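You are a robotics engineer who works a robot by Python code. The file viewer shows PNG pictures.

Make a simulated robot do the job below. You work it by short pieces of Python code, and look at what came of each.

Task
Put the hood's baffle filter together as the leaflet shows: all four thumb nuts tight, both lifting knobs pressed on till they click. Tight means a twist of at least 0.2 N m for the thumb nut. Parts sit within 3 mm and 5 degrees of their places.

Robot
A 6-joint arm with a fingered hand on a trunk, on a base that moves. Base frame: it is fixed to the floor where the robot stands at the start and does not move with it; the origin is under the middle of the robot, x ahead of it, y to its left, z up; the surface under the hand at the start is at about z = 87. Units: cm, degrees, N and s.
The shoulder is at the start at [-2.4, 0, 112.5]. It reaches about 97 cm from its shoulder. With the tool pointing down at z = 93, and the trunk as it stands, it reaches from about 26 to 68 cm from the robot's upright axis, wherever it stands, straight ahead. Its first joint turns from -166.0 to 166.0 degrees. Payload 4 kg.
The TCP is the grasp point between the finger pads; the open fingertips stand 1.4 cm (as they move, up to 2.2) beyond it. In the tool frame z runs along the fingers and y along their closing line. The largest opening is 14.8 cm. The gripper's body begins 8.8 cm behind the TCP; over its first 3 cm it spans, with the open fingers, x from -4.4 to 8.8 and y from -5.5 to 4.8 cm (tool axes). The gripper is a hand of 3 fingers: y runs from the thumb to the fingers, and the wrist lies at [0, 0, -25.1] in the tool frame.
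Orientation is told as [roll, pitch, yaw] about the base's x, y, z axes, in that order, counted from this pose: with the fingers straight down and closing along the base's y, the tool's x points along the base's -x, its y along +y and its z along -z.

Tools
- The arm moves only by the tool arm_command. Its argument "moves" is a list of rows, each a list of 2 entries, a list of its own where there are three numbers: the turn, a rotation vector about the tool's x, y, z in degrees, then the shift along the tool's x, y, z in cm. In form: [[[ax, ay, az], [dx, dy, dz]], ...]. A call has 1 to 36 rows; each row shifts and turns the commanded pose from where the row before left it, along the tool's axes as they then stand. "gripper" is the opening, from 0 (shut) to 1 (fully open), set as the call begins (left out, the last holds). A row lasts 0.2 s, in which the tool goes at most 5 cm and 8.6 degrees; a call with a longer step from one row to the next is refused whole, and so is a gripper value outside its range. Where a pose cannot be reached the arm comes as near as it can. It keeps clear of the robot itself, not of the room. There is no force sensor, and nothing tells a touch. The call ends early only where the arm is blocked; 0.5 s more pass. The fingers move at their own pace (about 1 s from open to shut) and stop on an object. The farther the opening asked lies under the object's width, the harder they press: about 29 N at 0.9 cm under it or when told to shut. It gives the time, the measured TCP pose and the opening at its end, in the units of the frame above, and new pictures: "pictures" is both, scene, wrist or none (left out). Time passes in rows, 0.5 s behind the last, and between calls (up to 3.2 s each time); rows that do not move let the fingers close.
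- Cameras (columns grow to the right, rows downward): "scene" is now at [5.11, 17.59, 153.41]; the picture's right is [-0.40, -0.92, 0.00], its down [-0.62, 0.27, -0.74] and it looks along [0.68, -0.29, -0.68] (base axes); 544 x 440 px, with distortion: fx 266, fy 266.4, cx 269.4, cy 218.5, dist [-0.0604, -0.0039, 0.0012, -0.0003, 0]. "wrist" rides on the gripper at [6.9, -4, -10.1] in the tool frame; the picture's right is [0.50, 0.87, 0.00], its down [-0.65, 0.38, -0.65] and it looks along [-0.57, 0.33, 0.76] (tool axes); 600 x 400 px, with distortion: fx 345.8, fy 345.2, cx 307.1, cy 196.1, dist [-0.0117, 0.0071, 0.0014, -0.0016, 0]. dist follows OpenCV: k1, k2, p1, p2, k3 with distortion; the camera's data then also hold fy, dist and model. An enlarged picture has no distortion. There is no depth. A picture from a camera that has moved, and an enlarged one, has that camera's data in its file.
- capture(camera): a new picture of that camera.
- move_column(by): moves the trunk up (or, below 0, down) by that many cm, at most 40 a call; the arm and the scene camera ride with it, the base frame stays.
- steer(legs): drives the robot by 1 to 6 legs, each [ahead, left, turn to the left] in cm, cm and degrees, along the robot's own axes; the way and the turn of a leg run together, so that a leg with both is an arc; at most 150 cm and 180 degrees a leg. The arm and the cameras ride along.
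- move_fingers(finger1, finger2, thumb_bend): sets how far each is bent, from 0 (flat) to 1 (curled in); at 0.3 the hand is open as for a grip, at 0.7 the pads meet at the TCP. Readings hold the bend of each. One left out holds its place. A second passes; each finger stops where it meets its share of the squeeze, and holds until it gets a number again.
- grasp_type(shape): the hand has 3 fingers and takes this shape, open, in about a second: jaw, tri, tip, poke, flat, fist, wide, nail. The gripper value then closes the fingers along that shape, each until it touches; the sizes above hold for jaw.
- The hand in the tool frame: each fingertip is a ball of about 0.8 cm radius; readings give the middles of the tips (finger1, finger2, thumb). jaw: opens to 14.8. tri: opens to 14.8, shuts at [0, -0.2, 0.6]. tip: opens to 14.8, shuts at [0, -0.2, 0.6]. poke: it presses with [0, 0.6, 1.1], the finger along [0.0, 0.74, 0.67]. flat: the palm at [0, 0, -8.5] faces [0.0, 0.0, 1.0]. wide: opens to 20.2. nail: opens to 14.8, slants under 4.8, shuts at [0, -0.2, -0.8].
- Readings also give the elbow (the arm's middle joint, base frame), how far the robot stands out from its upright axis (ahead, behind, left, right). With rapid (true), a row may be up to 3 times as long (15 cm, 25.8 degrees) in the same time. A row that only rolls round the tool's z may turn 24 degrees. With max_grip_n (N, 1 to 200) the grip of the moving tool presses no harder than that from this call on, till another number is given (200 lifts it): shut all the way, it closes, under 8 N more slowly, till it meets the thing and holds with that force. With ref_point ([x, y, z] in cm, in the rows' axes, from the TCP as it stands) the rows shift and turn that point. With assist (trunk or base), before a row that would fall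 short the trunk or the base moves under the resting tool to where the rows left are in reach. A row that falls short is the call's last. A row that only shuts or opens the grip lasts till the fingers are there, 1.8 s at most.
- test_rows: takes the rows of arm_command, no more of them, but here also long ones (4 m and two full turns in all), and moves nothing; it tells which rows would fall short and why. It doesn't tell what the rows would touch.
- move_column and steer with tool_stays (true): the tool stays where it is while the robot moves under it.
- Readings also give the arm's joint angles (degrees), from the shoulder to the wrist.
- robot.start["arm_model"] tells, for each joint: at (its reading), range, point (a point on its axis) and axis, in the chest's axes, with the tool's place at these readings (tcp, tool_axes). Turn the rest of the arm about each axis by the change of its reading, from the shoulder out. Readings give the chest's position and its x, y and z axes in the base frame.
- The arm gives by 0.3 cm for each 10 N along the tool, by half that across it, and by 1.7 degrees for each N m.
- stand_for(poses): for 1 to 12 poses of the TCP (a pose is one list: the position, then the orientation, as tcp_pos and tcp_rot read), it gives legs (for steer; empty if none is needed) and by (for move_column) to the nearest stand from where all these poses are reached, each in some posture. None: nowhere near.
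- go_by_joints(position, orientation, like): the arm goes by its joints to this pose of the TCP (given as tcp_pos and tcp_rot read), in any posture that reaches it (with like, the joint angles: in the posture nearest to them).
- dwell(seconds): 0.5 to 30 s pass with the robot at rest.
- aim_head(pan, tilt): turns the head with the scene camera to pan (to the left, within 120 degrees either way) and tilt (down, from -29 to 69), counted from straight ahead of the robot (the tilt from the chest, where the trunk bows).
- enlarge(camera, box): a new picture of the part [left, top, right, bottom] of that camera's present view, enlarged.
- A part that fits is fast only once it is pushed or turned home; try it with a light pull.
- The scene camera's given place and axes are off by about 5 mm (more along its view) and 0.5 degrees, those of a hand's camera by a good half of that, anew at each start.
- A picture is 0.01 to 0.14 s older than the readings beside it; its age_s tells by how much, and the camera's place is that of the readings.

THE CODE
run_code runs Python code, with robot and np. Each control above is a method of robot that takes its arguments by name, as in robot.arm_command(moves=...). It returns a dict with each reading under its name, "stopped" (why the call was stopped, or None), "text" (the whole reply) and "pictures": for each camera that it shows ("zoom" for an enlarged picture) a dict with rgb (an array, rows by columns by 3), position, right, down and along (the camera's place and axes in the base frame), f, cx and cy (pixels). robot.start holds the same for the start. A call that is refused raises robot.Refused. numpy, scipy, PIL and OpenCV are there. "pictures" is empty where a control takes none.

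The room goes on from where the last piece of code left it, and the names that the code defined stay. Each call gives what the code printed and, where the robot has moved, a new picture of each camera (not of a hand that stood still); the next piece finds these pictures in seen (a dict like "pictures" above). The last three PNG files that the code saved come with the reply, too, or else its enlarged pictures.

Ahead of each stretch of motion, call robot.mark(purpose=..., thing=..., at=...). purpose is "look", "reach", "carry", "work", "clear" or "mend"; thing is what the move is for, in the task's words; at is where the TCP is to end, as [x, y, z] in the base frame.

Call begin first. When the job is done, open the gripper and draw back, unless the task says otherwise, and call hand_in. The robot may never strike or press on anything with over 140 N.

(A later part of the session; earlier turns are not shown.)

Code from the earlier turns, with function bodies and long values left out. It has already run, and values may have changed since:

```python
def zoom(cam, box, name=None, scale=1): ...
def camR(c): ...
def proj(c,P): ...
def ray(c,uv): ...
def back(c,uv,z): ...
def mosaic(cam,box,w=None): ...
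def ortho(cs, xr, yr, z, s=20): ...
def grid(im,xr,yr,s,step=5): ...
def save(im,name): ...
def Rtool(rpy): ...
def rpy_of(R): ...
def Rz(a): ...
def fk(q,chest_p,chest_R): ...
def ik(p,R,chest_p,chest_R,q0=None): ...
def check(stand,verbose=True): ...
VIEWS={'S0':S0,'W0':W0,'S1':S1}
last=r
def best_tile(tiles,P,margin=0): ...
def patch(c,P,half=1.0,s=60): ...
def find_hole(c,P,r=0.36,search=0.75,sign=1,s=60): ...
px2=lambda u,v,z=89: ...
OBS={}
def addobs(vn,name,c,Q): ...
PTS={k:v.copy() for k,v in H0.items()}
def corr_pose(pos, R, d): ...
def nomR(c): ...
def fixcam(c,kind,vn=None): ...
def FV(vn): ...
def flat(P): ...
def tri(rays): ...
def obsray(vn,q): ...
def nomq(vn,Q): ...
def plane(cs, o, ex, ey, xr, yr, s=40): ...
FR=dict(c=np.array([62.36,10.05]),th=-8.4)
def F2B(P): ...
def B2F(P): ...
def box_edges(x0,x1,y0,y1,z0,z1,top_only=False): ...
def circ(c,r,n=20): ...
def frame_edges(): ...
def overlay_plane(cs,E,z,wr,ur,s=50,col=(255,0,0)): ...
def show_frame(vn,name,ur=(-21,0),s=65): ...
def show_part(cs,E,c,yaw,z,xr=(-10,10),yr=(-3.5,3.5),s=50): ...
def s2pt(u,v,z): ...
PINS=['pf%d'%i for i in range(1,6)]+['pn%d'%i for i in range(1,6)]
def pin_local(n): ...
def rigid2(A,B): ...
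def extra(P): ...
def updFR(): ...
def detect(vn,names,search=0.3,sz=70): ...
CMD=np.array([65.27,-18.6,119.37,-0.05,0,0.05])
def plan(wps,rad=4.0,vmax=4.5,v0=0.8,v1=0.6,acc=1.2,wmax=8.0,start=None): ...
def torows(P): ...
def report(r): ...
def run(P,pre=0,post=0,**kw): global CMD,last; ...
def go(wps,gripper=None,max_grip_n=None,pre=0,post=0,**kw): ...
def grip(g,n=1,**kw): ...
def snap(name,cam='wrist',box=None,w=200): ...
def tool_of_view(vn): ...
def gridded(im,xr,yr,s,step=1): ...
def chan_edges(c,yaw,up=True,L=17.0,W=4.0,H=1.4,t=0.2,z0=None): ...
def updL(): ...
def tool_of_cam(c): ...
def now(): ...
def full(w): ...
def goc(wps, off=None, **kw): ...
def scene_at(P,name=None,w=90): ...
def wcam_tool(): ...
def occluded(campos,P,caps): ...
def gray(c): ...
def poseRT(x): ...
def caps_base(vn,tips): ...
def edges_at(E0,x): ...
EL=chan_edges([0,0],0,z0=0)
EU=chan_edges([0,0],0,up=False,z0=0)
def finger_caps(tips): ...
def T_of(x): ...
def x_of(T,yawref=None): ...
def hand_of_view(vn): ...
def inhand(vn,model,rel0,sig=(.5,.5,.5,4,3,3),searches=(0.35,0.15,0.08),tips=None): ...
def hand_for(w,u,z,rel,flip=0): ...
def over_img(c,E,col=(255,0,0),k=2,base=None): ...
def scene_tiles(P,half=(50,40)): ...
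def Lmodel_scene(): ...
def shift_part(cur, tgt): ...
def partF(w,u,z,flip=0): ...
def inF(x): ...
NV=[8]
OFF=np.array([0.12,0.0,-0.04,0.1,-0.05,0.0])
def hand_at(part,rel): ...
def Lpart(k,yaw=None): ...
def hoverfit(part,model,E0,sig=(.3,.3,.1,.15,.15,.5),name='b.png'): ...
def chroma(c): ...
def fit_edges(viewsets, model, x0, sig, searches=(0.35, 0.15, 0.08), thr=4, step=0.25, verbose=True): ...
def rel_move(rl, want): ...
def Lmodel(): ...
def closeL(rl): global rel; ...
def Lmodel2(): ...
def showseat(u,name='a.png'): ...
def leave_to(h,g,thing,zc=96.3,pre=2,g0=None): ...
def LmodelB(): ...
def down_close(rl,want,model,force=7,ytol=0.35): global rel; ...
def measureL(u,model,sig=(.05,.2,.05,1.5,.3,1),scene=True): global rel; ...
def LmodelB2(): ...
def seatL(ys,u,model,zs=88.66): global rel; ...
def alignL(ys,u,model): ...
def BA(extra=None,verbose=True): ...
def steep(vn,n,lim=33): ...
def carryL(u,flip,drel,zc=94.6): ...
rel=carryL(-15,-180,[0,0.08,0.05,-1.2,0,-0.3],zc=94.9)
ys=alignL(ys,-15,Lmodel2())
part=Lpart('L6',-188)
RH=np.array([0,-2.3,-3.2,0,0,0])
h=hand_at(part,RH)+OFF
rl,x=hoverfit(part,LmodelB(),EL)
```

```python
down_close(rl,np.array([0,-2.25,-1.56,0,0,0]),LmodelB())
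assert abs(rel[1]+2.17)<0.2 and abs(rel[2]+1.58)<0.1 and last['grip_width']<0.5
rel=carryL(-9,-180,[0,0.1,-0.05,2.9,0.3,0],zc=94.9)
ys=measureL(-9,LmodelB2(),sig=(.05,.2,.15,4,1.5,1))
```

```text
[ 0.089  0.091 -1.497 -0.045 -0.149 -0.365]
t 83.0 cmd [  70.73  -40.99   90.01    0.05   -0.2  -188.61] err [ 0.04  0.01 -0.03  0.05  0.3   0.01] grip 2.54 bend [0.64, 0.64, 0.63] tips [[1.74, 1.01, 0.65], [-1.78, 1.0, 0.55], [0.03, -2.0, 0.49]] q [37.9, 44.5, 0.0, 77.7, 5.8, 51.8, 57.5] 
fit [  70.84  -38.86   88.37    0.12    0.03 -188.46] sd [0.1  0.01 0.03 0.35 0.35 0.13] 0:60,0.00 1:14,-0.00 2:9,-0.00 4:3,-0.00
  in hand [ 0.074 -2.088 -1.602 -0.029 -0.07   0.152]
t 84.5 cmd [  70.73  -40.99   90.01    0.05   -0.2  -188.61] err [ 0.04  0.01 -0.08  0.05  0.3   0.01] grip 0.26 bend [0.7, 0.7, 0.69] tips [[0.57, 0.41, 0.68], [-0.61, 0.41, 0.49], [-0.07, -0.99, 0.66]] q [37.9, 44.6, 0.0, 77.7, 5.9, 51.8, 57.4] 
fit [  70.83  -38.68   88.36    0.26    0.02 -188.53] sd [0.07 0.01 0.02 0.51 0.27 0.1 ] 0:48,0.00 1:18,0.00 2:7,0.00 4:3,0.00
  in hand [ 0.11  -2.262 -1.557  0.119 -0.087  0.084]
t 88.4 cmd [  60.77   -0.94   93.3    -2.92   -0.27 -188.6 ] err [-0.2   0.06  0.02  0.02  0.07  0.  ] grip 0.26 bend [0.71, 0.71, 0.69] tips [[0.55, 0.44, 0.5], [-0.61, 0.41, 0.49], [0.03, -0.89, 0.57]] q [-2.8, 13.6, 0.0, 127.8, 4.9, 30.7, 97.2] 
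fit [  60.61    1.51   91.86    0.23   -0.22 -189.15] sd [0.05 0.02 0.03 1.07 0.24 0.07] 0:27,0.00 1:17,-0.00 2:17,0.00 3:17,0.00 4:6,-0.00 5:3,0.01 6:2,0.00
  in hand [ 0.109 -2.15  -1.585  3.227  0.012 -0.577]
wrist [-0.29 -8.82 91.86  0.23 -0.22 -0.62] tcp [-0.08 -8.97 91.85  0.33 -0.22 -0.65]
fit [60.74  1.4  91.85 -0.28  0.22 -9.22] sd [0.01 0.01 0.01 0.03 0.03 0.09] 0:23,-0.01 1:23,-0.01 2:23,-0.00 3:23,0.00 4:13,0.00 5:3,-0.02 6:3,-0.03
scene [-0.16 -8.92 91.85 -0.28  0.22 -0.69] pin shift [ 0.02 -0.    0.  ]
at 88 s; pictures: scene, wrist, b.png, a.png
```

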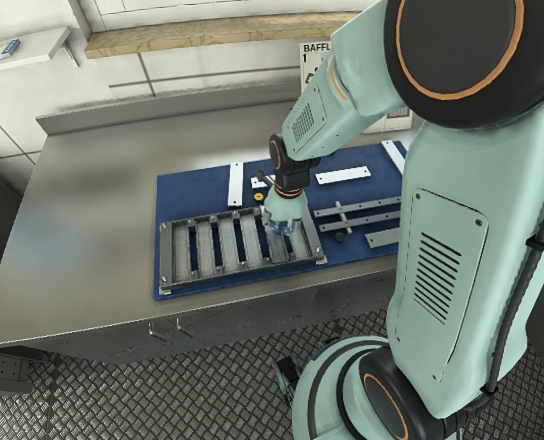

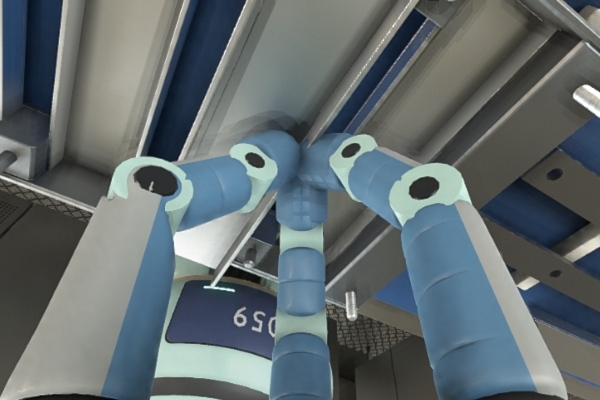

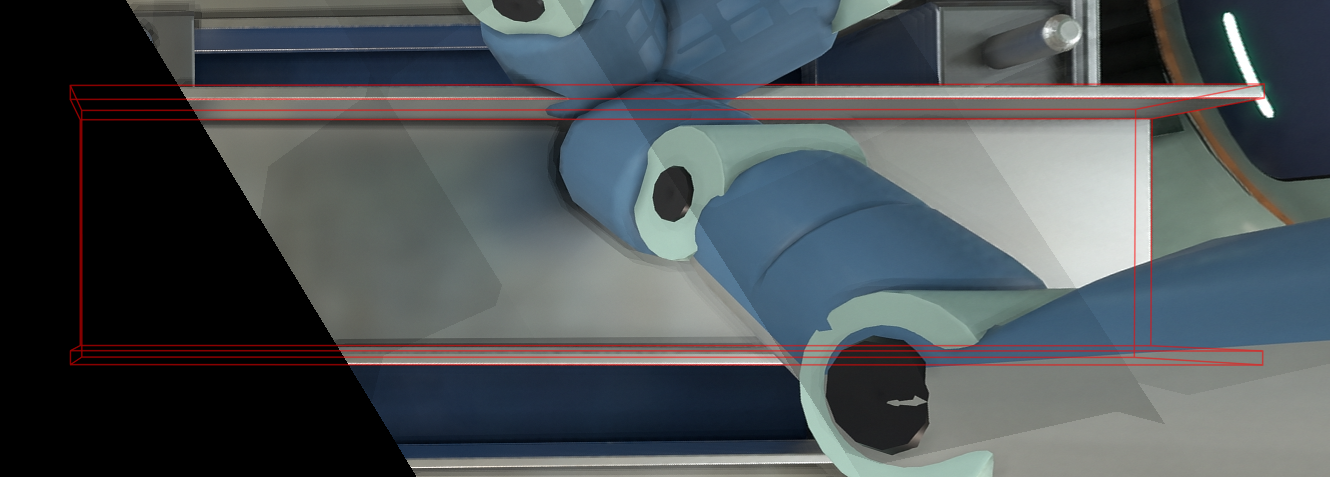

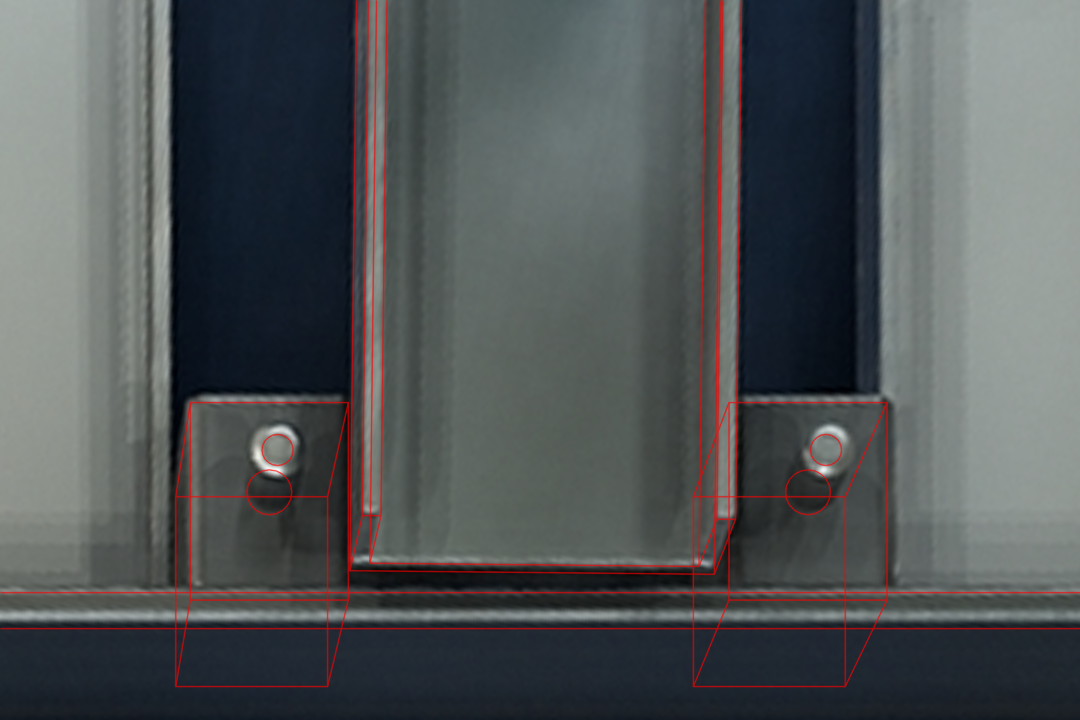

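```python
ys=alignL(ys,-9,LmodelB2())
seatL(ys,-9,LmodelB2(),zs=88.66)
```

```text
[ 0.168 -0.109 -0.412 -0.274  0.222  0.688]
t 89.2 cmd [  60.93   -1.05   92.89   -3.19   -0.04 -187.91] err [-0.14  0.01 -0.24 -0.21 -0.16  0.01] grip 0.26 bend [0.71, 0.71, 0.69] tips [[0.55, 0.44, 0.5], [-0.61, 0.41, 0.49], [0.03, -0.89, 0.57]] q [-2.2, 14.5, 0.0, 127.8, 6.2, 29.8, 95.0] 
fit [  60.85    1.31   91.39   -0.32   -0.21 -188.63] sd [0.05 0.02 0.02 1.   0.22 0.07] 0:26,0.00 1:17,-0.00 2:17,-0.00 3:17,0.00 4:6,0.00 5:3,-0.03 6:2,-0.01
  in hand [ 0.119 -2.155 -1.576  3.115 -0.134 -0.636]
wrist [-0.02 -8.99 91.39 -0.32 -0.21 -0.1 ] tcp [ 0.12 -9.08 91.21 -0.28 -0.37  0.  ]
fit [60.89  1.27 91.3   0.3   0.29 -8.63] sd [0.01 0.01 0.01 0.03 0.03 0.09] 0:23,-0.01 1:23,-0.01 2:23,-0.00 3:23,0.00 4:13,0.00 5:3,-0.01 6:3,-0.02
scene [ 0.   -9.01 91.3   0.3   0.29 -0.1 ] pin shift [ 0.02 -0.01  0.  ]
t 90.2 cmd [  60.93   -1.04   92.09   -3.19   -0.04 -187.85] err [-0.11  0.06  0.01 -0.21 -0.06 -0.05] grip 0.26 bend [0.71, 0.71, 0.69] tips [[0.55, 0.44, 0.5], [-0.61, 0.41, 0.49], [0.03, -0.89, 0.57]] q [-2.2, 15.5, 0.0, 127.9, 6.4, 28.6, 94.8] 
fit [  60.87    1.34   90.57   -0.33   -0.02 -188.62] sd [0.05 0.02 0.03 0.83 0.24 0.07] 0:26,-0.00 1:17,0.00 2:17,-0.00 3:17,-0.00 4:6,-0.00 5:3,0.00 6:3,0.00
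  in hand [ 0.114 -2.152 -1.581  3.168  0.089 -0.584]
[ 0.   -8.96 90.57 -0.33 -0.02 -0.09]
t 91.3 cmd [  60.93   -1.04   90.25   -3.19   -0.04 -187.85] err [-0.02 -0.01 -0.01 -0.21 -0.16 -0.05] grip 0.26 bend [0.71, 0.71, 0.69] tips [[0.55, 0.44, 0.5], [-0.61, 0.36, 0.51], [0.03, -0.89, 0.57]] q [-2.1, 18.1, 0.0, 128.2, 7.0, 25.8, 93.9]
at 91 s; pictures: scene, wrist, b.png, a.png
```

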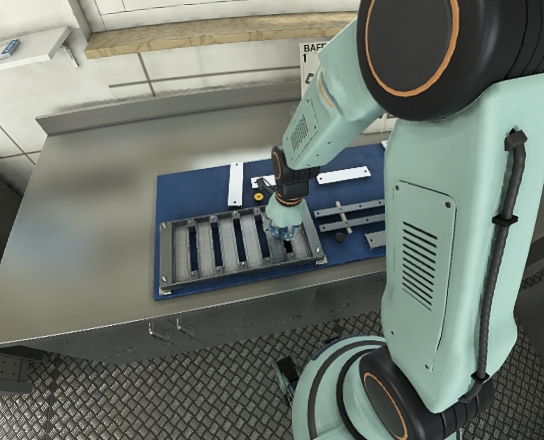

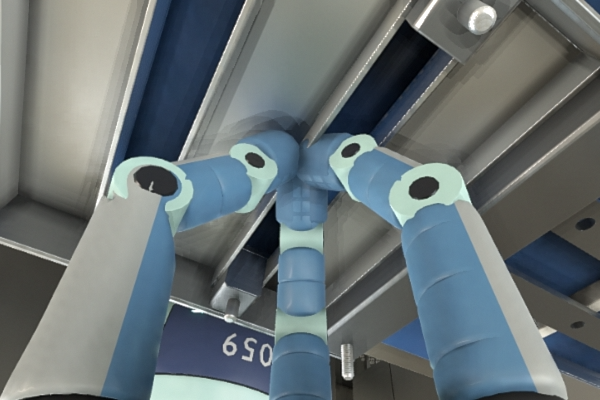

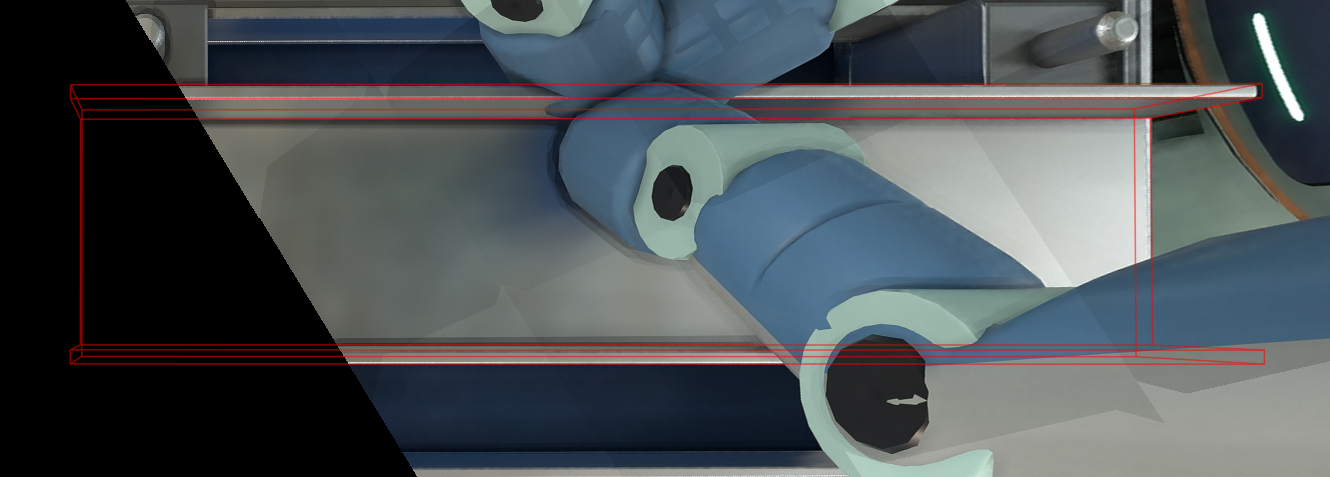

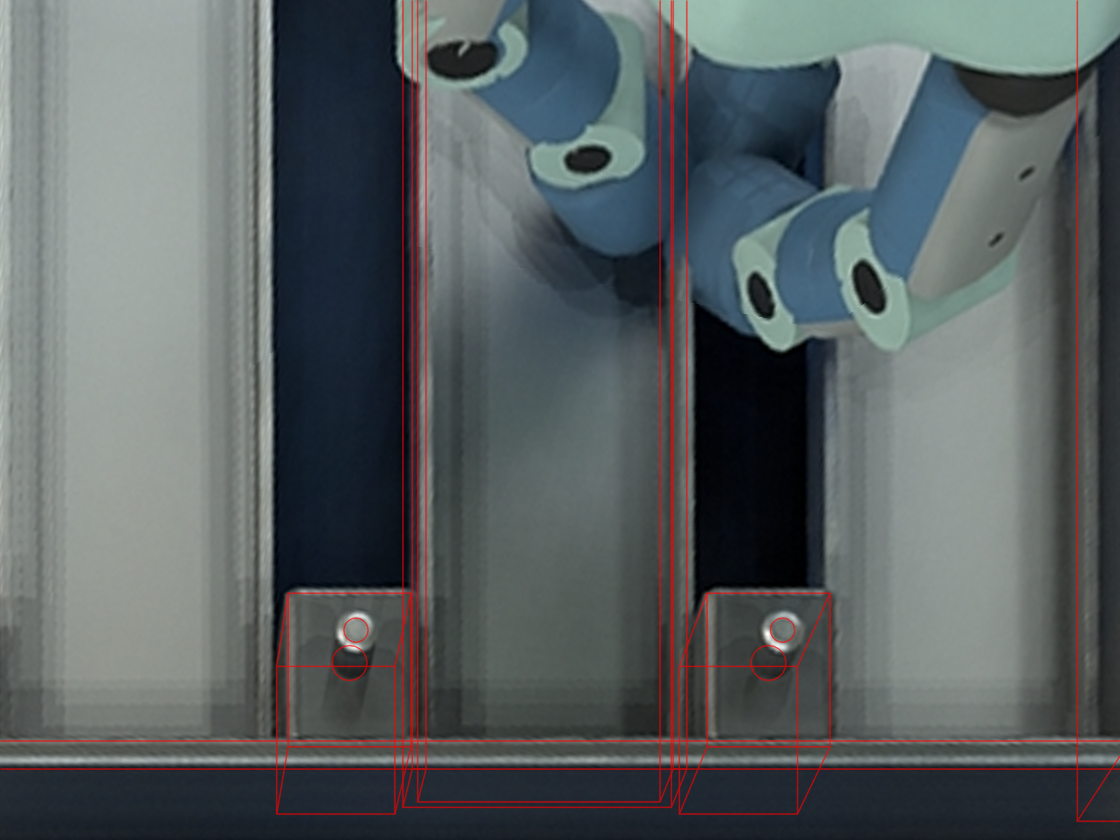

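```python
def Upart(i,yaw):
    a,b=PTS['U%da'%i],PTS['U%db'%i]; d=b-a; yw=np.degrees(np.arctan2(d[1],d[0]))
    return np.r_[((a+b)/2)[:2],a[2]-1.4,0,0,yw+180*round((yaw-yw)/180)]
def leave2(h,g0,g,old,thing,zc=96.3,side=(0,0,0),lift=2.0):
    robot.mark(purpose='clear',thing=old,at=list(CMD[:3]+[0,0,lift]))
    run(np.array([CMD]),pre=1,gripper=g0)
    d=np.r_[side,0,0,0]
    go([CMD+d+[0,0,0.25,0,0,0],CMD+d+[0,0,lift,0,0,0]] if np.any(side) else [CMD+[0,0,lift,0,0,0]],v0=0.35,vmax=1.0,v1=1.0,rad=0.2)
    up=CMD.copy(); up[2]=zc+0.8; hi=h.copy(); hi[2]=zc
    robot.mark(purpose='reach',thing=thing,at=list(h[:3]-[0,0,1.8]))
    go([up,hi,h],rad=[2.5,2.5],v0=1.0,v1=0.4,gripper=g)
def Umodel():
    m=[((-8.4,1.975,1.39),(8.4,1.975,1.39),(0,-1,0),2),((-8.4,-2.015,1.36),(8.4,-2.015,1.36),(0,1,0),2),((8.49,-1.9,1.39),(8.49,1.9,1.39),(-1,0,0),2)]
    a=np.radians(np.arange(0,361,45))
    for p,q in zip(a[:-1],a[1:]):
        r=0.385; m.append(((7.4+r*np.cos(p),r*np.sin(p),1.38),(7.4+r*np.cos(q),r*np.sin(q),1.38),(np.cos((p+q)/2),np.sin((p+q)/2),0),1))
    return m
part=Upart(2,-98); RH=np.array([0,-1.1,-3.35,0,0,0]); h=hand_at(part,RH)+OFF; print(h)
leave2(h,0.07,0.5,'lower baffle','first upper baffle')
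rl,x=hoverfit(part,Umodel()[:3],EU)
T=[fixcam(c,'S','S2') for c in mosaic('scene',[155,195,330,300])]
E=np.vstack([edges_at(EL,partF(0,u,88.62)) for u in(15,9,3,-3,-9,-15)])
save(overlay_plane(T,E,90.0,(-10,11),(-21,21),33),'a.png')
```

```text
[  79.707   -7.503   91.658    0.1     -0.05  -100.271]
t 92.2 cmd [  60.93   -1.04   90.25   -3.19   -0.04 -187.85] err [-0.02  0.   -0.01 -0.21 -0.06 -0.15] grip 0.89 bend [0.7, 0.69, 0.67] tips [[0.81, 0.48, 0.42], [-0.84, 0.44, 0.52], [-0.03, -1.19, 0.62]] q [-2.1, 18.1, 0.0, 128.2, 7.1, 25.7, 93.9] 
t 93.3 cmd [  60.93   -1.04   92.25   -3.19   -0.04 -187.85] err [-0.08  0.02 -0.16 -0.21 -0.06 -0.05] grip 1.05 bend [0.68, 0.68, 0.67] tips [[1.09, 0.6, 0.63], [-1.01, 0.67, 0.62], [0.04, -1.26, 0.54]] q [-2.2, 15.4, 0.0, 127.9, 6.4, 28.7, 94.7] 
t 96.9 cmd [  79.71   -7.5    91.66    0.1    -0.05 -100.27] err [ 0.   -0.01 -0.04 -0.1  -0.05  0.07] grip 7.36 bend [0.5, 0.5, 0.5] tips [[3.9, 2.21, 0.58], [-3.89, 2.17, 0.61], [0.09, -4.45, 0.63]] q [3.6, 36.7, 0.0, 87.1, 0.5, 48.6, 6.4] 
fit [  78.54   -7.33   88.4     0.01   -0.04 -100.3 ] sd [0.01 0.03 0.02 0.14 0.13 0.05] 0:61,0.00 1:52,0.00 2:15,0.00
  part-expected [ 0.03 -0.02  0.06  0.01 -0.04 -0.03] rel [-0.02 -1.13 -3.28 -0.22 -0.08 -0.09]
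at 97 s; pictures: scene, wrist, b.png, a.png
```

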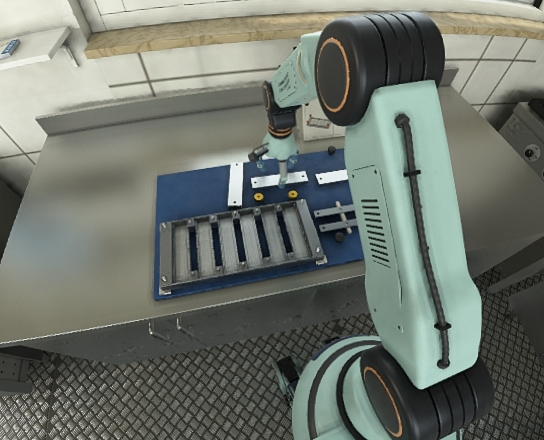

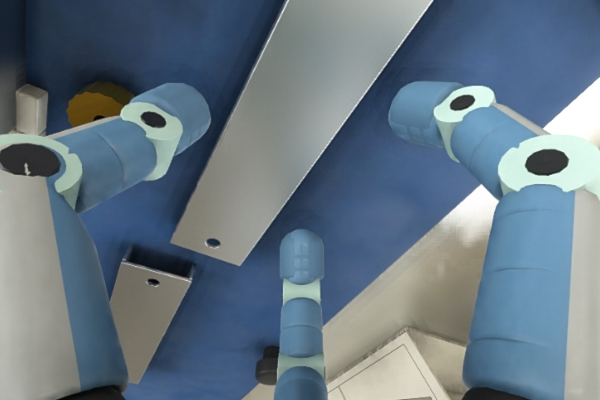

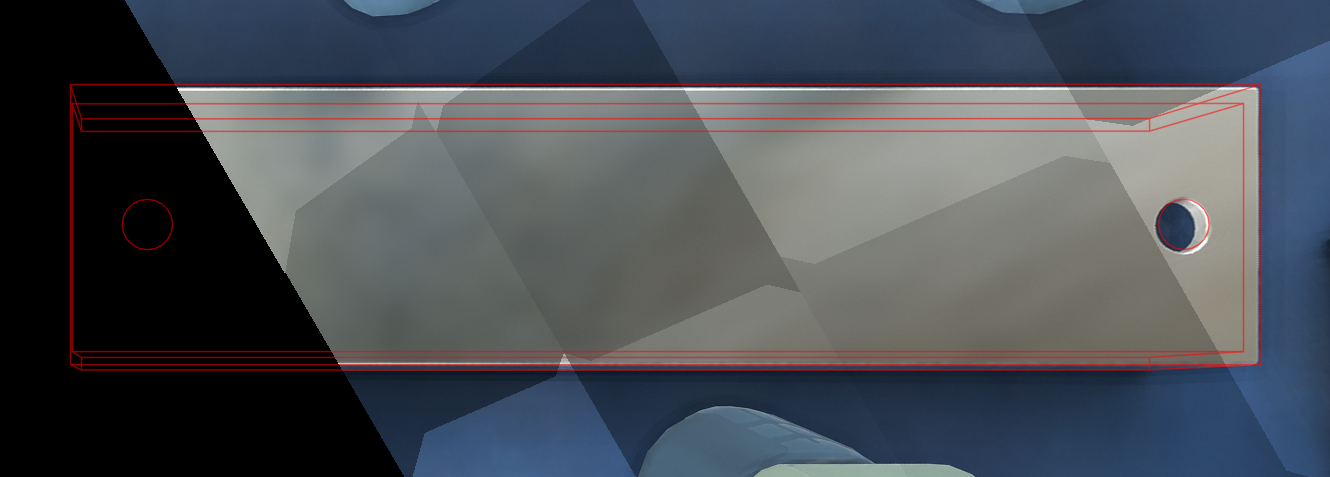

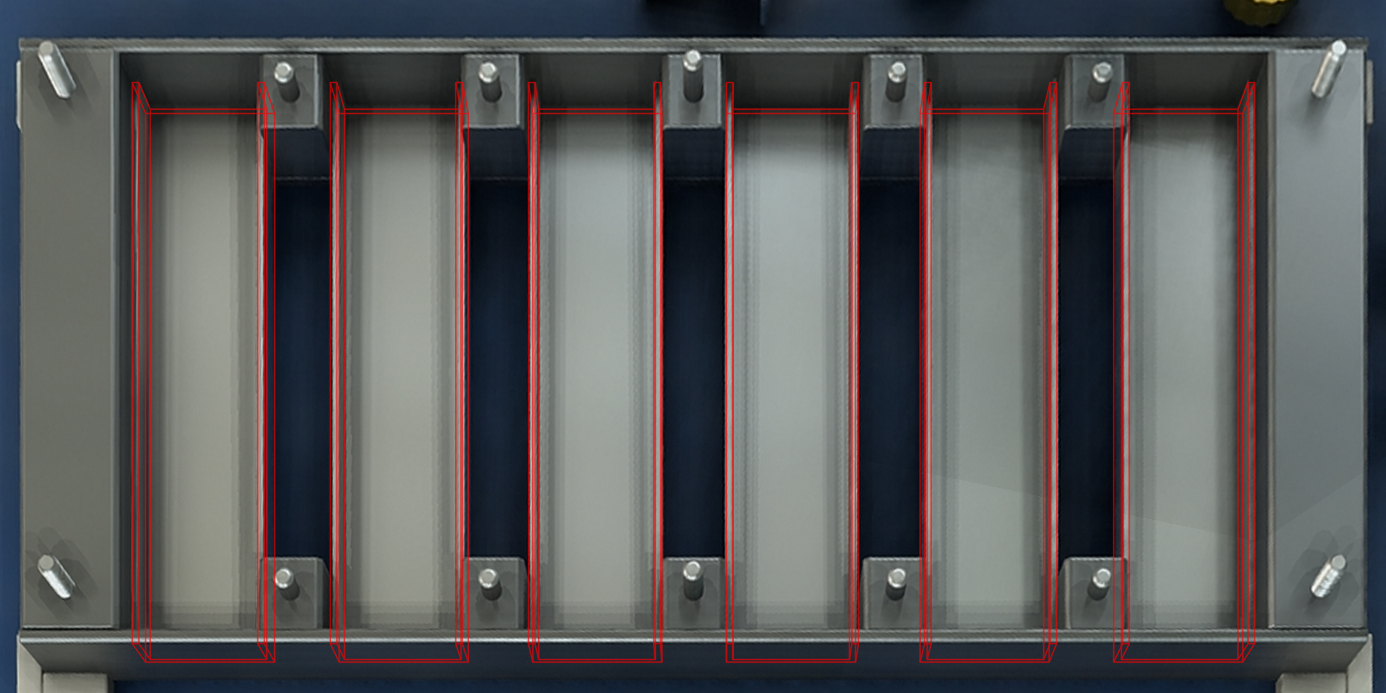

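```python
def down_closeU(rl,want,model,force=7):
    global rel
    h=rel_move(rl,want); print(h-CMD); assert -2.1<h[2]-CMD[2]<-1.2 and np.abs(h-CMD)[:2].max()<0.5
    c0=CMD.copy(); m=h.copy(); m[2]=c0[2]-0.4
    go([m,h],vmax=0.55,v0=0.35,v1=0.2,rad=0.15)
    NV[0]+=1; w='W%d'%NV[0]; snap(w,w=150); r2,y=inhand(w,model,want,sig=(.3,.3,.15,.3,.3,1),searches=(0.3,0.12,0.05))
    assert abs(r2[1]-want[1])<0.3 and abs(r2[5])<1.5 and abs(r2[0]-want[0])<0.5 and abs(r2[2]-want[2])<0.17,'moved?'
    run(np.array([CMD]),pre=1,gripper=0,max_grip_n=force)
    NV[0]+=1; w='W%d'%NV[0]; snap(w,w=150); rel,y=inhand(w,model,r2,sig=(.1,.3,.06,.4,.3,2),searches=(0.3,0.12,0.05))
    save(show_part(FV(w),edges_at(EU,y),y[:2],y[5],y[2]+1.4,s=70,xr=(-9.5,9.5),yr=(-3.6,3.2)),'b.png')
down_closeU(rl,np.array([0,-1.0,-1.52,0,0,0]),Umodel()[:3])
```

```text
[-0.113  0.044 -1.769 -0.22  -0.077 -0.093]
t 98.0 cmd [  79.59   -7.46   89.89   -0.12   -0.13 -100.36] err [-0.18  0.05  0.03  0.12  0.03  0.06] grip 7.36 bend [0.5, 0.5, 0.5] tips [[3.9, 2.21, 0.58], [-3.89, 2.17, 0.61], [0.09, -4.45, 0.63]] q [3.5, 38.1, 0.0, 87.8, 0.5, 46.4, 6.6] 
fit [  78.58   -7.31   88.28   -0.04   -0.17 -100.27] sd [0.01 0.04 0.02 0.26 0.17 0.07] 0:64,-0.00 1:54,0.00 2:15,-0.00
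  in hand [ 0.091 -0.932 -1.54  -0.062 -0.192 -0.093]
t 99.3 cmd [  79.59   -7.46   89.89   -0.12   -0.13 -100.36] err [-0.18  0.05  0.06  0.12  0.03  0.06] grip 5.53 bend [0.57, 0.55, 0.54] tips [[2.83, 1.66, 0.61], [-3.15, 1.92, 0.67], [0.01, -3.7, 0.65]] q [3.5, 38.1, 0.0, 87.8, 0.5, 46.4, 6.6] 
fit [ 78.46  -7.3   88.28  -0.1   -0.2  -99.9 ] sd [0.01 0.05 0.02 0.3  0.18 0.07] 0:52,0.00 1:47,-0.00 2:15,0.00
  in hand [ 0.096 -1.052 -1.565 -0.129 -0.228  0.293]
at 99 s; pictures: scene, wrist, b.png
```

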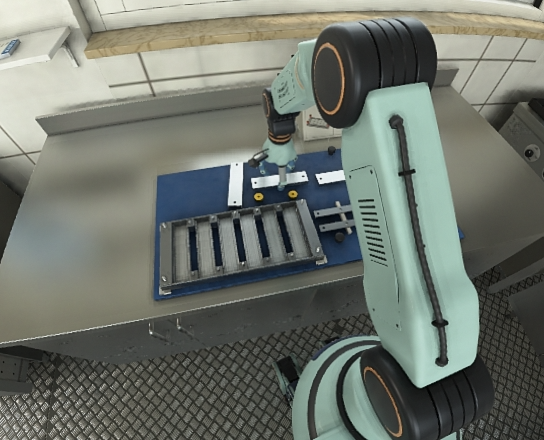

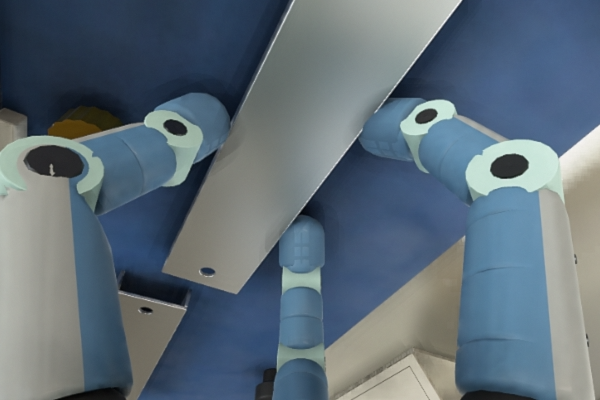

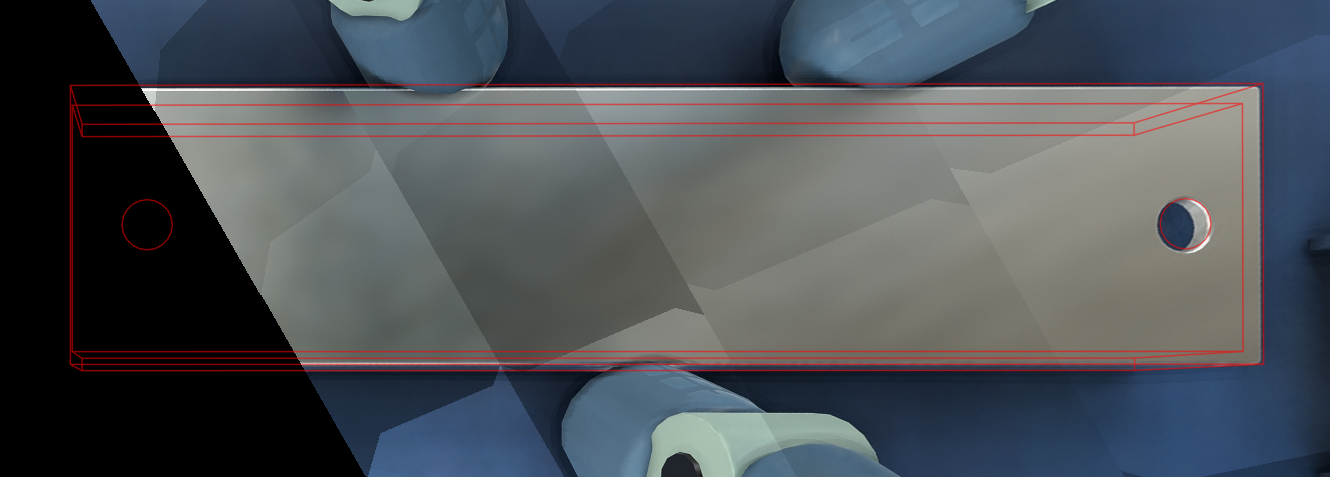

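```python
def carryU(u,flip=0,drel=(0,0,0,0,0,0),zc=94.4,zh=91.7,force=14):
    rr=rel+np.array(drel)
    h=hand_at(partF(0,u,zh,flip),rr)+OFF
    robot.mark(purpose='carry',thing='upper baffle',at=list(h[:3]-[0,0,zh-89.85]))
    up=CMD.copy(); up[2]=zc+1.5+0.8; hi=h.copy(); hi[2]=zc+1.5
    go([up,hi,h],rad=[2.5,1.8],pre=1,max_grip_n=force,v0=0.5,v1=0.4)
    return rr
rel=carryU(12)
NV[0]+=1; w='W%d'%NV[0]; snap(w,w=150)
def Umodel2():
    return [((-8.4,1.97,1.39),(8.4,1.97,1.39),(0,-1,0),0),((-8.4,-2.0,1.36),(8.4,-2.0,1.36),(0,1,0),0),((8.48,-1.9,1.39),(8.48,1.9,1.39),(-1,0,0),0)]
r2,y=inhand(w,Umodel2(),rel,sig=(.1,.2,.1,1.5,1,1),searches=(0.2,0.1,0.05)); print(inF(y))
save(show_part(FV(w),edges_at(EU,y),y[:2],y[5],y[2]+1.4,s=70,xr=(-9.5,9.5),yr=(-3.6,3.2)),'b.png')
s='S%d'%NV[0]; VIEWS[s]=scene_tiles(F2B([-4,12,91]),(44,30))
save(overlay_plane(FV(s),np.vstack([frame_edges(),edges_at(EU,y)]),y[2]+1.4,(-11,-2),(6,18),90),'a.png')
```

```text
t 103.4 cmd [64.17 23.11 93.23  0.23  0.18 -8.82] err [-0.24 -0.03  0.13  0.27  0.02 -0.08] grip 4.67 bend [0.65, 0.65, 0.55] tips [[1.53, 1.38, 0.13], [-1.45, 1.5, 0.21], [0.02, -3.52, 0.58]] q [-33.6, 26.9, 0.0, 105.3, -5.7, 41.5, -43.2] 
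fit [63.79 22.16 91.9   3.55  0.28 -8.61] sd [0.05 0.01 0.03 0.54 0.21 0.08] 0:47,0.00 1:45,-0.00 2:15,0.00
  in hand [ 0.12  -1.028 -1.473  3.207  0.062  0.427]
[-0.2   12.072 91.898  3.554  0.28  -0.084]
at 103 s; pictures: scene, wrist, b.png, a.png
```

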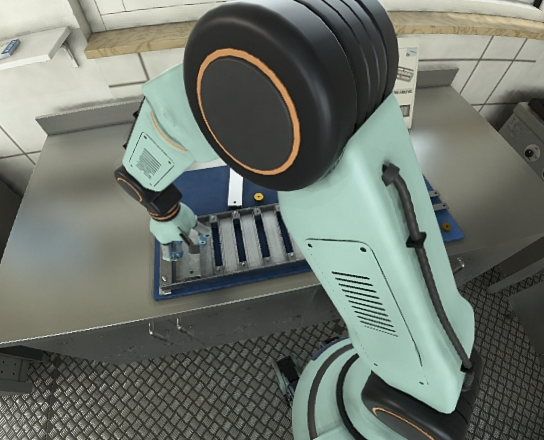

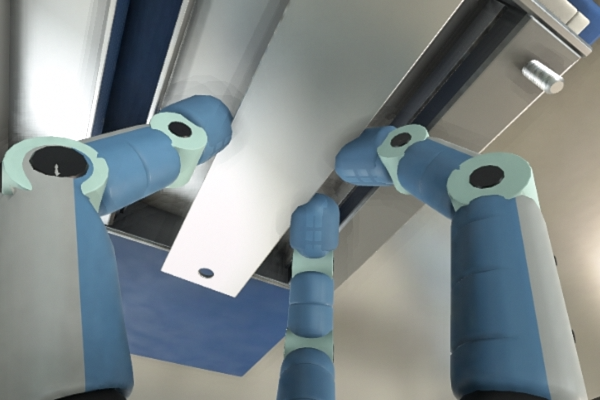

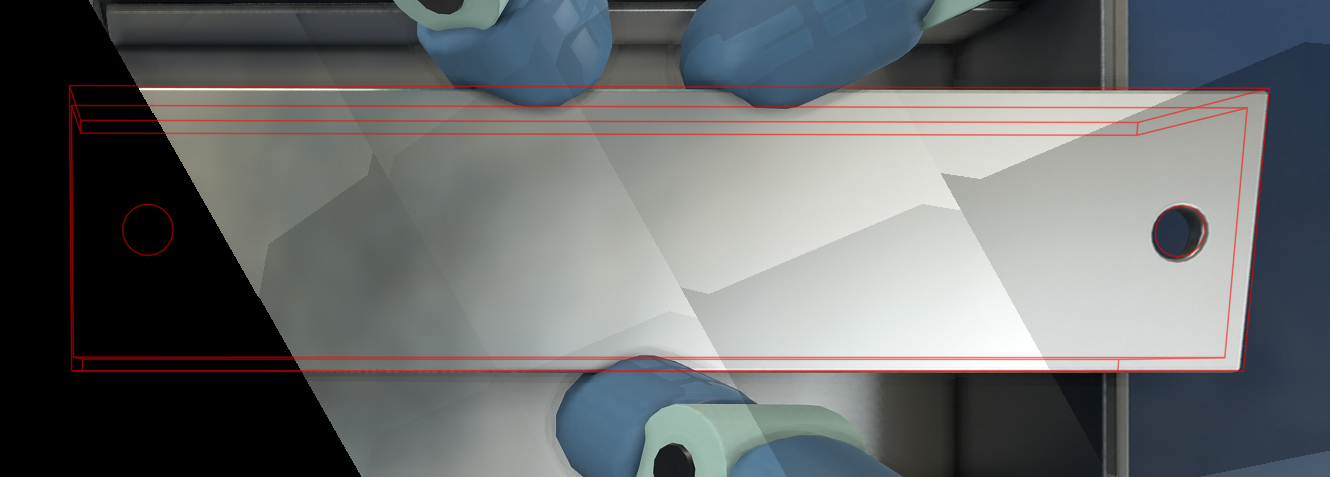

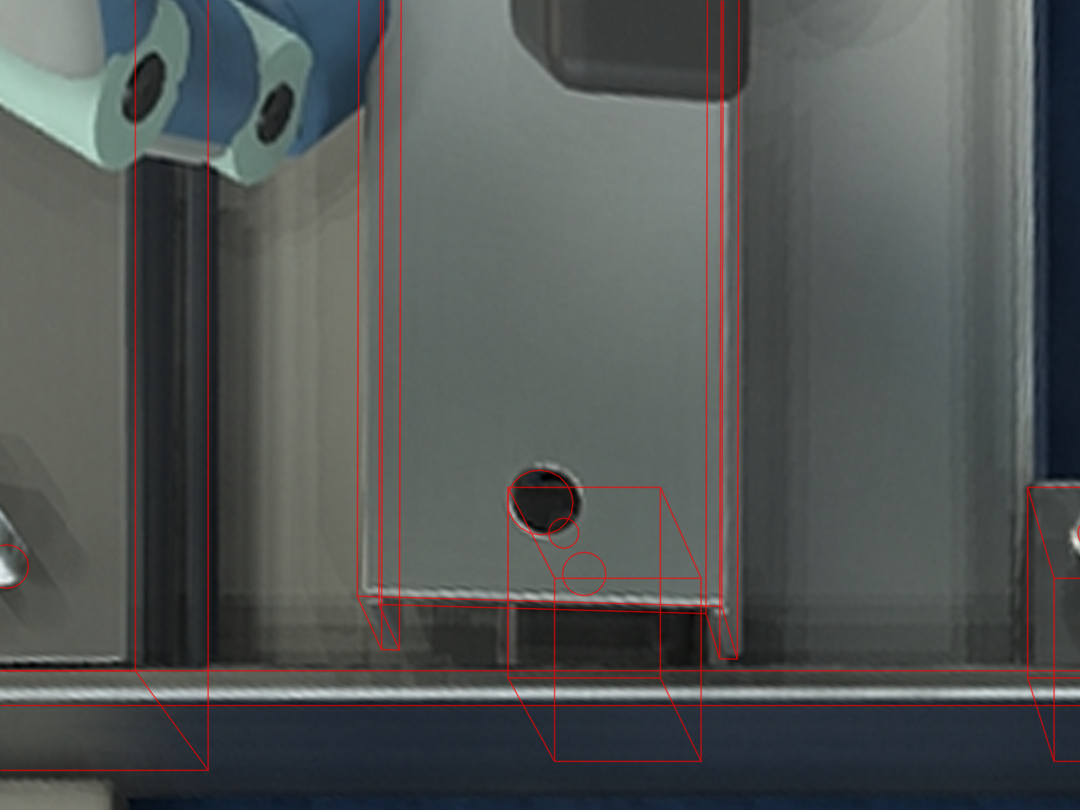

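```python
def measureU(u,sig=(.05,.15,.08,1.5,.7,1),flip=0):
    global rel
    NV[0]+=1; w='W%d'%NV[0]; s='S%d'%NV[0]
    snap(w,w=150); rel,y=inhand(w,Umodel2(),rel,sig=sig,searches=(0.2,0.1,0.05))
    save(show_part(FV(w),edges_at(EU,y),y[:2],y[5],y[2]+1.4,s=70,xr=(-9.5,9.5),yr=(-3.6,3.2)),'b.png')
    y2=x_of(T_of(np.r_[last['tcp_pos'],last['tcp_rot']])@T_of(rel),y[5]); ym=(y+y2)/2
    print('wrist',inF(y).round(2),'tcp',inF(y2).round(2))
    VIEWS[s]=scene_tiles(F2B([-4,u,91]),(44,30)); detect(s,[n for n in PINS if n[1]=='n' and abs(pin_local(n)[1]-u)>1]); dd=[]
    for n in PINS:
        if (s,n) in OBS:
            p,d=obsray(s,OBS.pop((s,n))); dd.append(p+d*(PTS[n][2]-p[2])/d[2]-PTS[n])
    dd=[d for d in dd if np.linalg.norm(d)<0.1]; dd=np.median(dd,0) if dd else np.zeros(3)
    k=180*round((ym[5]-FR['th'])/180); y0=x_of(T_of(ym)@T_of([0,0,0,0,0,-k]),FR['th'])
    Hn=(T_of(y0)@[-7.4,0,1.38,1])[:3]; c=best_tile(FV(s),Hn); Q,R,sc_,e,v=find_hole(c,Hn,r=0.37,search=0.35)
    print('hole',(Q-Hn).round(2),round(R,2),round(sc_),round(e,3)); ys=y0.copy(); ys[:3]+=Q-Hn
    save(overlay_plane(FV(s),np.vstack([frame_edges(),edges_at(EU,ys)]),ys[2]+1.4,(-11,-2),(u-6,u+6),90),'a.png')
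    ys[:3]-=dd; T=T_of(ys)
    print('scene',inF(ys).round(2),'near hole',B2F((T@[-7.4,0,1.3,1])[:3]).round(2),'far hole',B2F((T@[7.4,0,1.3,1])[:3]).round(2),'pin shift',dd.round(2)); return ys
rel=r2
ys=measureU(12)
h=shift_part(ys,partF(0,12,91.35)); print(h-CMD); assert np.abs(h-CMD)[:2].max()<0.5
go([h],vmax=0.4,v0=0.4,v1=0.3)
ys=measureU(12)
```

```text
fit [63.81 22.17 91.89  3.9   0.3  -8.6 ] sd [0.04 0.01 0.02 0.44 0.19 0.07] 0:47,0.00 1:45,-0.00 2:15,0.00
  in hand [ 0.132 -1.021 -1.477  3.558  0.085  0.437]
wrist [-0.19 12.08 91.89  3.9   0.3  -0.07] tcp [-0.08 11.99 91.87  4.06  0.28  0.07]
hole [-0.04  0.    0.  ] 0.37 67 0.018
scene [-0.19 12.04 91.88  3.98  0.29 -0.  ] near hole [-7.58 11.95 93.22] far hole [ 7.22 11.95 93.14] pin shift [ 0.02 -0.01  0.  ]
[ 0.186  0.021 -0.607 -3.98  -0.312  0.012]
t 104.2 cmd [64.36 23.13 92.62 -3.75 -0.13 -8.81] err [-0.19 -0.08  0.12 -0.15 -0.07 -0.19] grip 4.67 bend [0.65, 0.65, 0.55] tips [[1.53, 1.38, 0.13], [-1.41, 1.43, 0.22], [0.02, -3.52, 0.58]] q [-35.1, 29.3, 0.0, 102.3, -10.4, 45.2, -38.5] 
fit [64.2  22.   91.25 -0.27 -0.02 -8.8 ] sd [0.04 0.01 0.02 0.43 0.19 0.06] 0:47,0.00 1:45,-0.00 2:15,-0.00
  in hand [ 0.136 -1.029 -1.471  3.688  0.176  0.302]
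wrist [ 0.23 11.97 91.25 -0.27 -0.02 -0.27] tcp [ 0.17 11.88 91.34 -0.21 -0.   -0.18]
hole [0.07 0.09 0.  ] 0.37 76 0.013
scene [ 0.24 12.04 91.3  -0.24 -0.01 -0.22] near hole [-7.16 12.08 92.59] far hole [ 7.64 12.02 92.6 ] pin shift [ 0.02 -0.02 -0.  ]
at 104 s; pictures: scene, wrist, b.png, a.png
```

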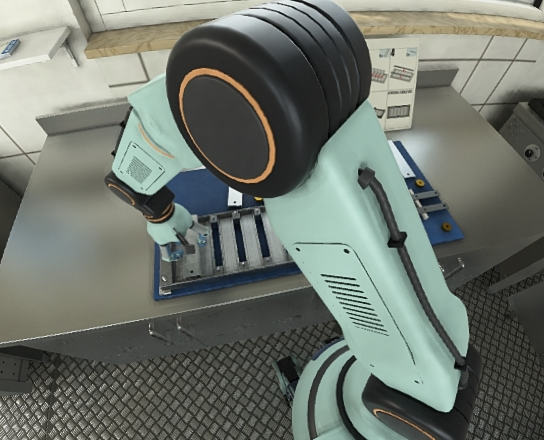

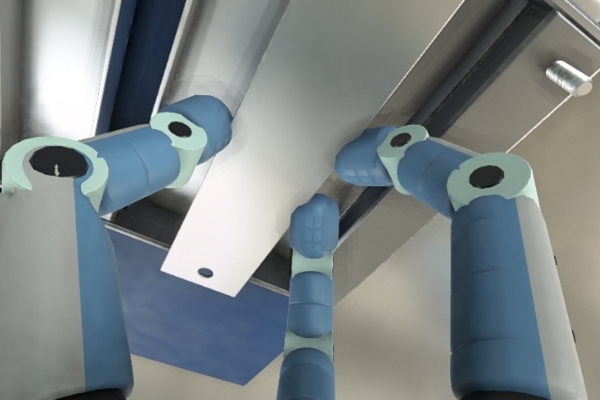

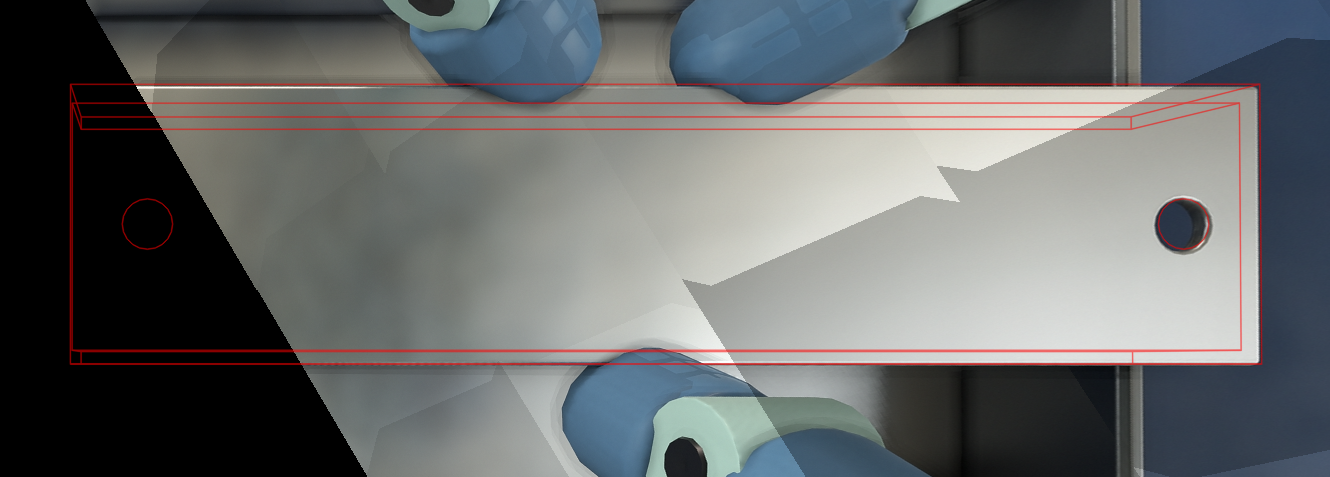

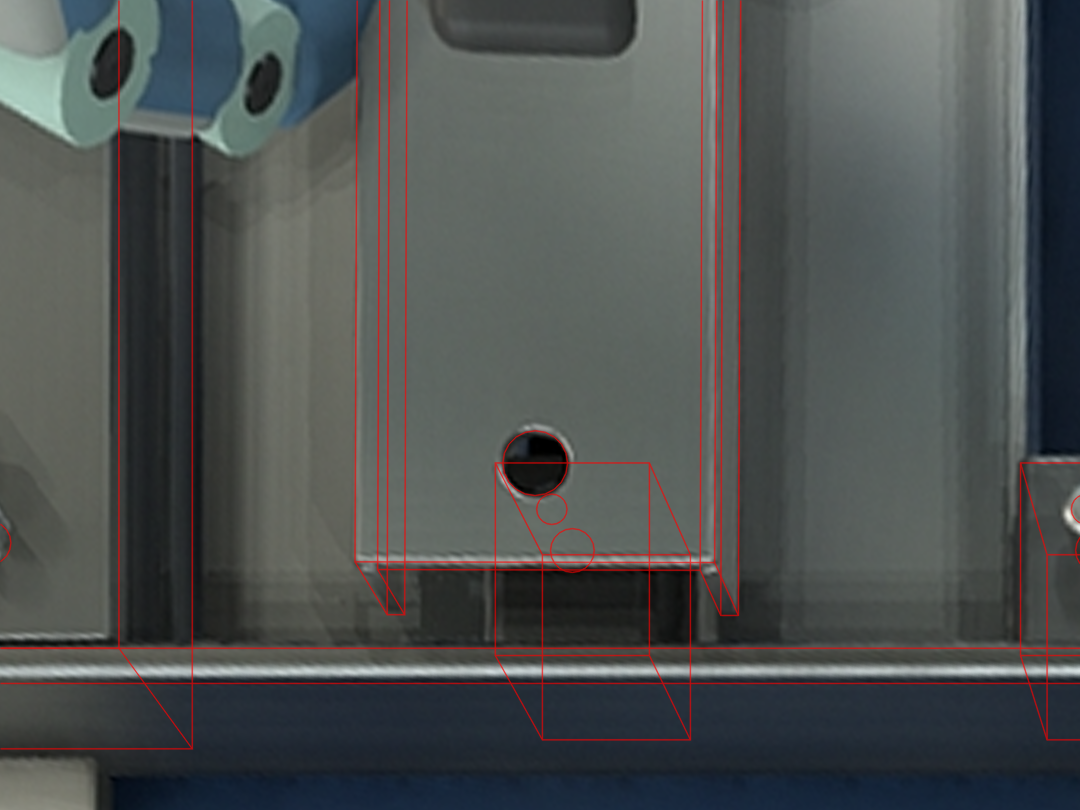

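```python
def nudge(dw=0,du=0,dz=0,dyaw=0,**kw):
    k=dict(vmax=0.35,v0=0.3,v1=0.25); k.update(kw)
    return go([CMD+np.r_[Rz(FR['th'])@[dw,du,dz],0,0,dyaw]],**k)
nudge(-0.24,-0.05,0,0.15)
ys=measureU(12)
```

```text
t 104.8 cmd [64.11 23.12 92.62 -3.75 -0.13 -8.66] err [-0.14 -0.17  0.02 -0.15 -0.17  0.06] grip 4.67 bend [0.65, 0.65, 0.55] tips [[1.53, 1.38, 0.13], [-1.41, 1.43, 0.22], [0.02, -3.52, 0.58]] q [-35.2, 29.0, 0.0, 103.0, -10.5, 44.7, -38.7] 
fit [63.91 22.02 91.28 -0.12 -0.03 -8.26] sd [0.04 0.01 0.02 0.43 0.19 0.06] 0:46,0.00 1:45,0.00 2:15,-0.00
  in hand [ 0.138 -1.028 -1.473  3.694  0.167  0.296]
wrist [-0.07 11.94 91.28 -0.12 -0.03  0.27] tcp [ 0.   11.75 91.24 -0.21 -0.11  0.21]
hole [0.04 0.05 0.  ] 0.37 70 0.005
scene [-0.03 11.91 91.26 -0.16 -0.07  0.24] near hole [-7.43 11.88 92.55] far hole [ 7.37 11.94 92.57] pin shift [ 0.02 -0.01  0.  ]
at 105 s; pictures: scene, wrist, b.png, a.png
```

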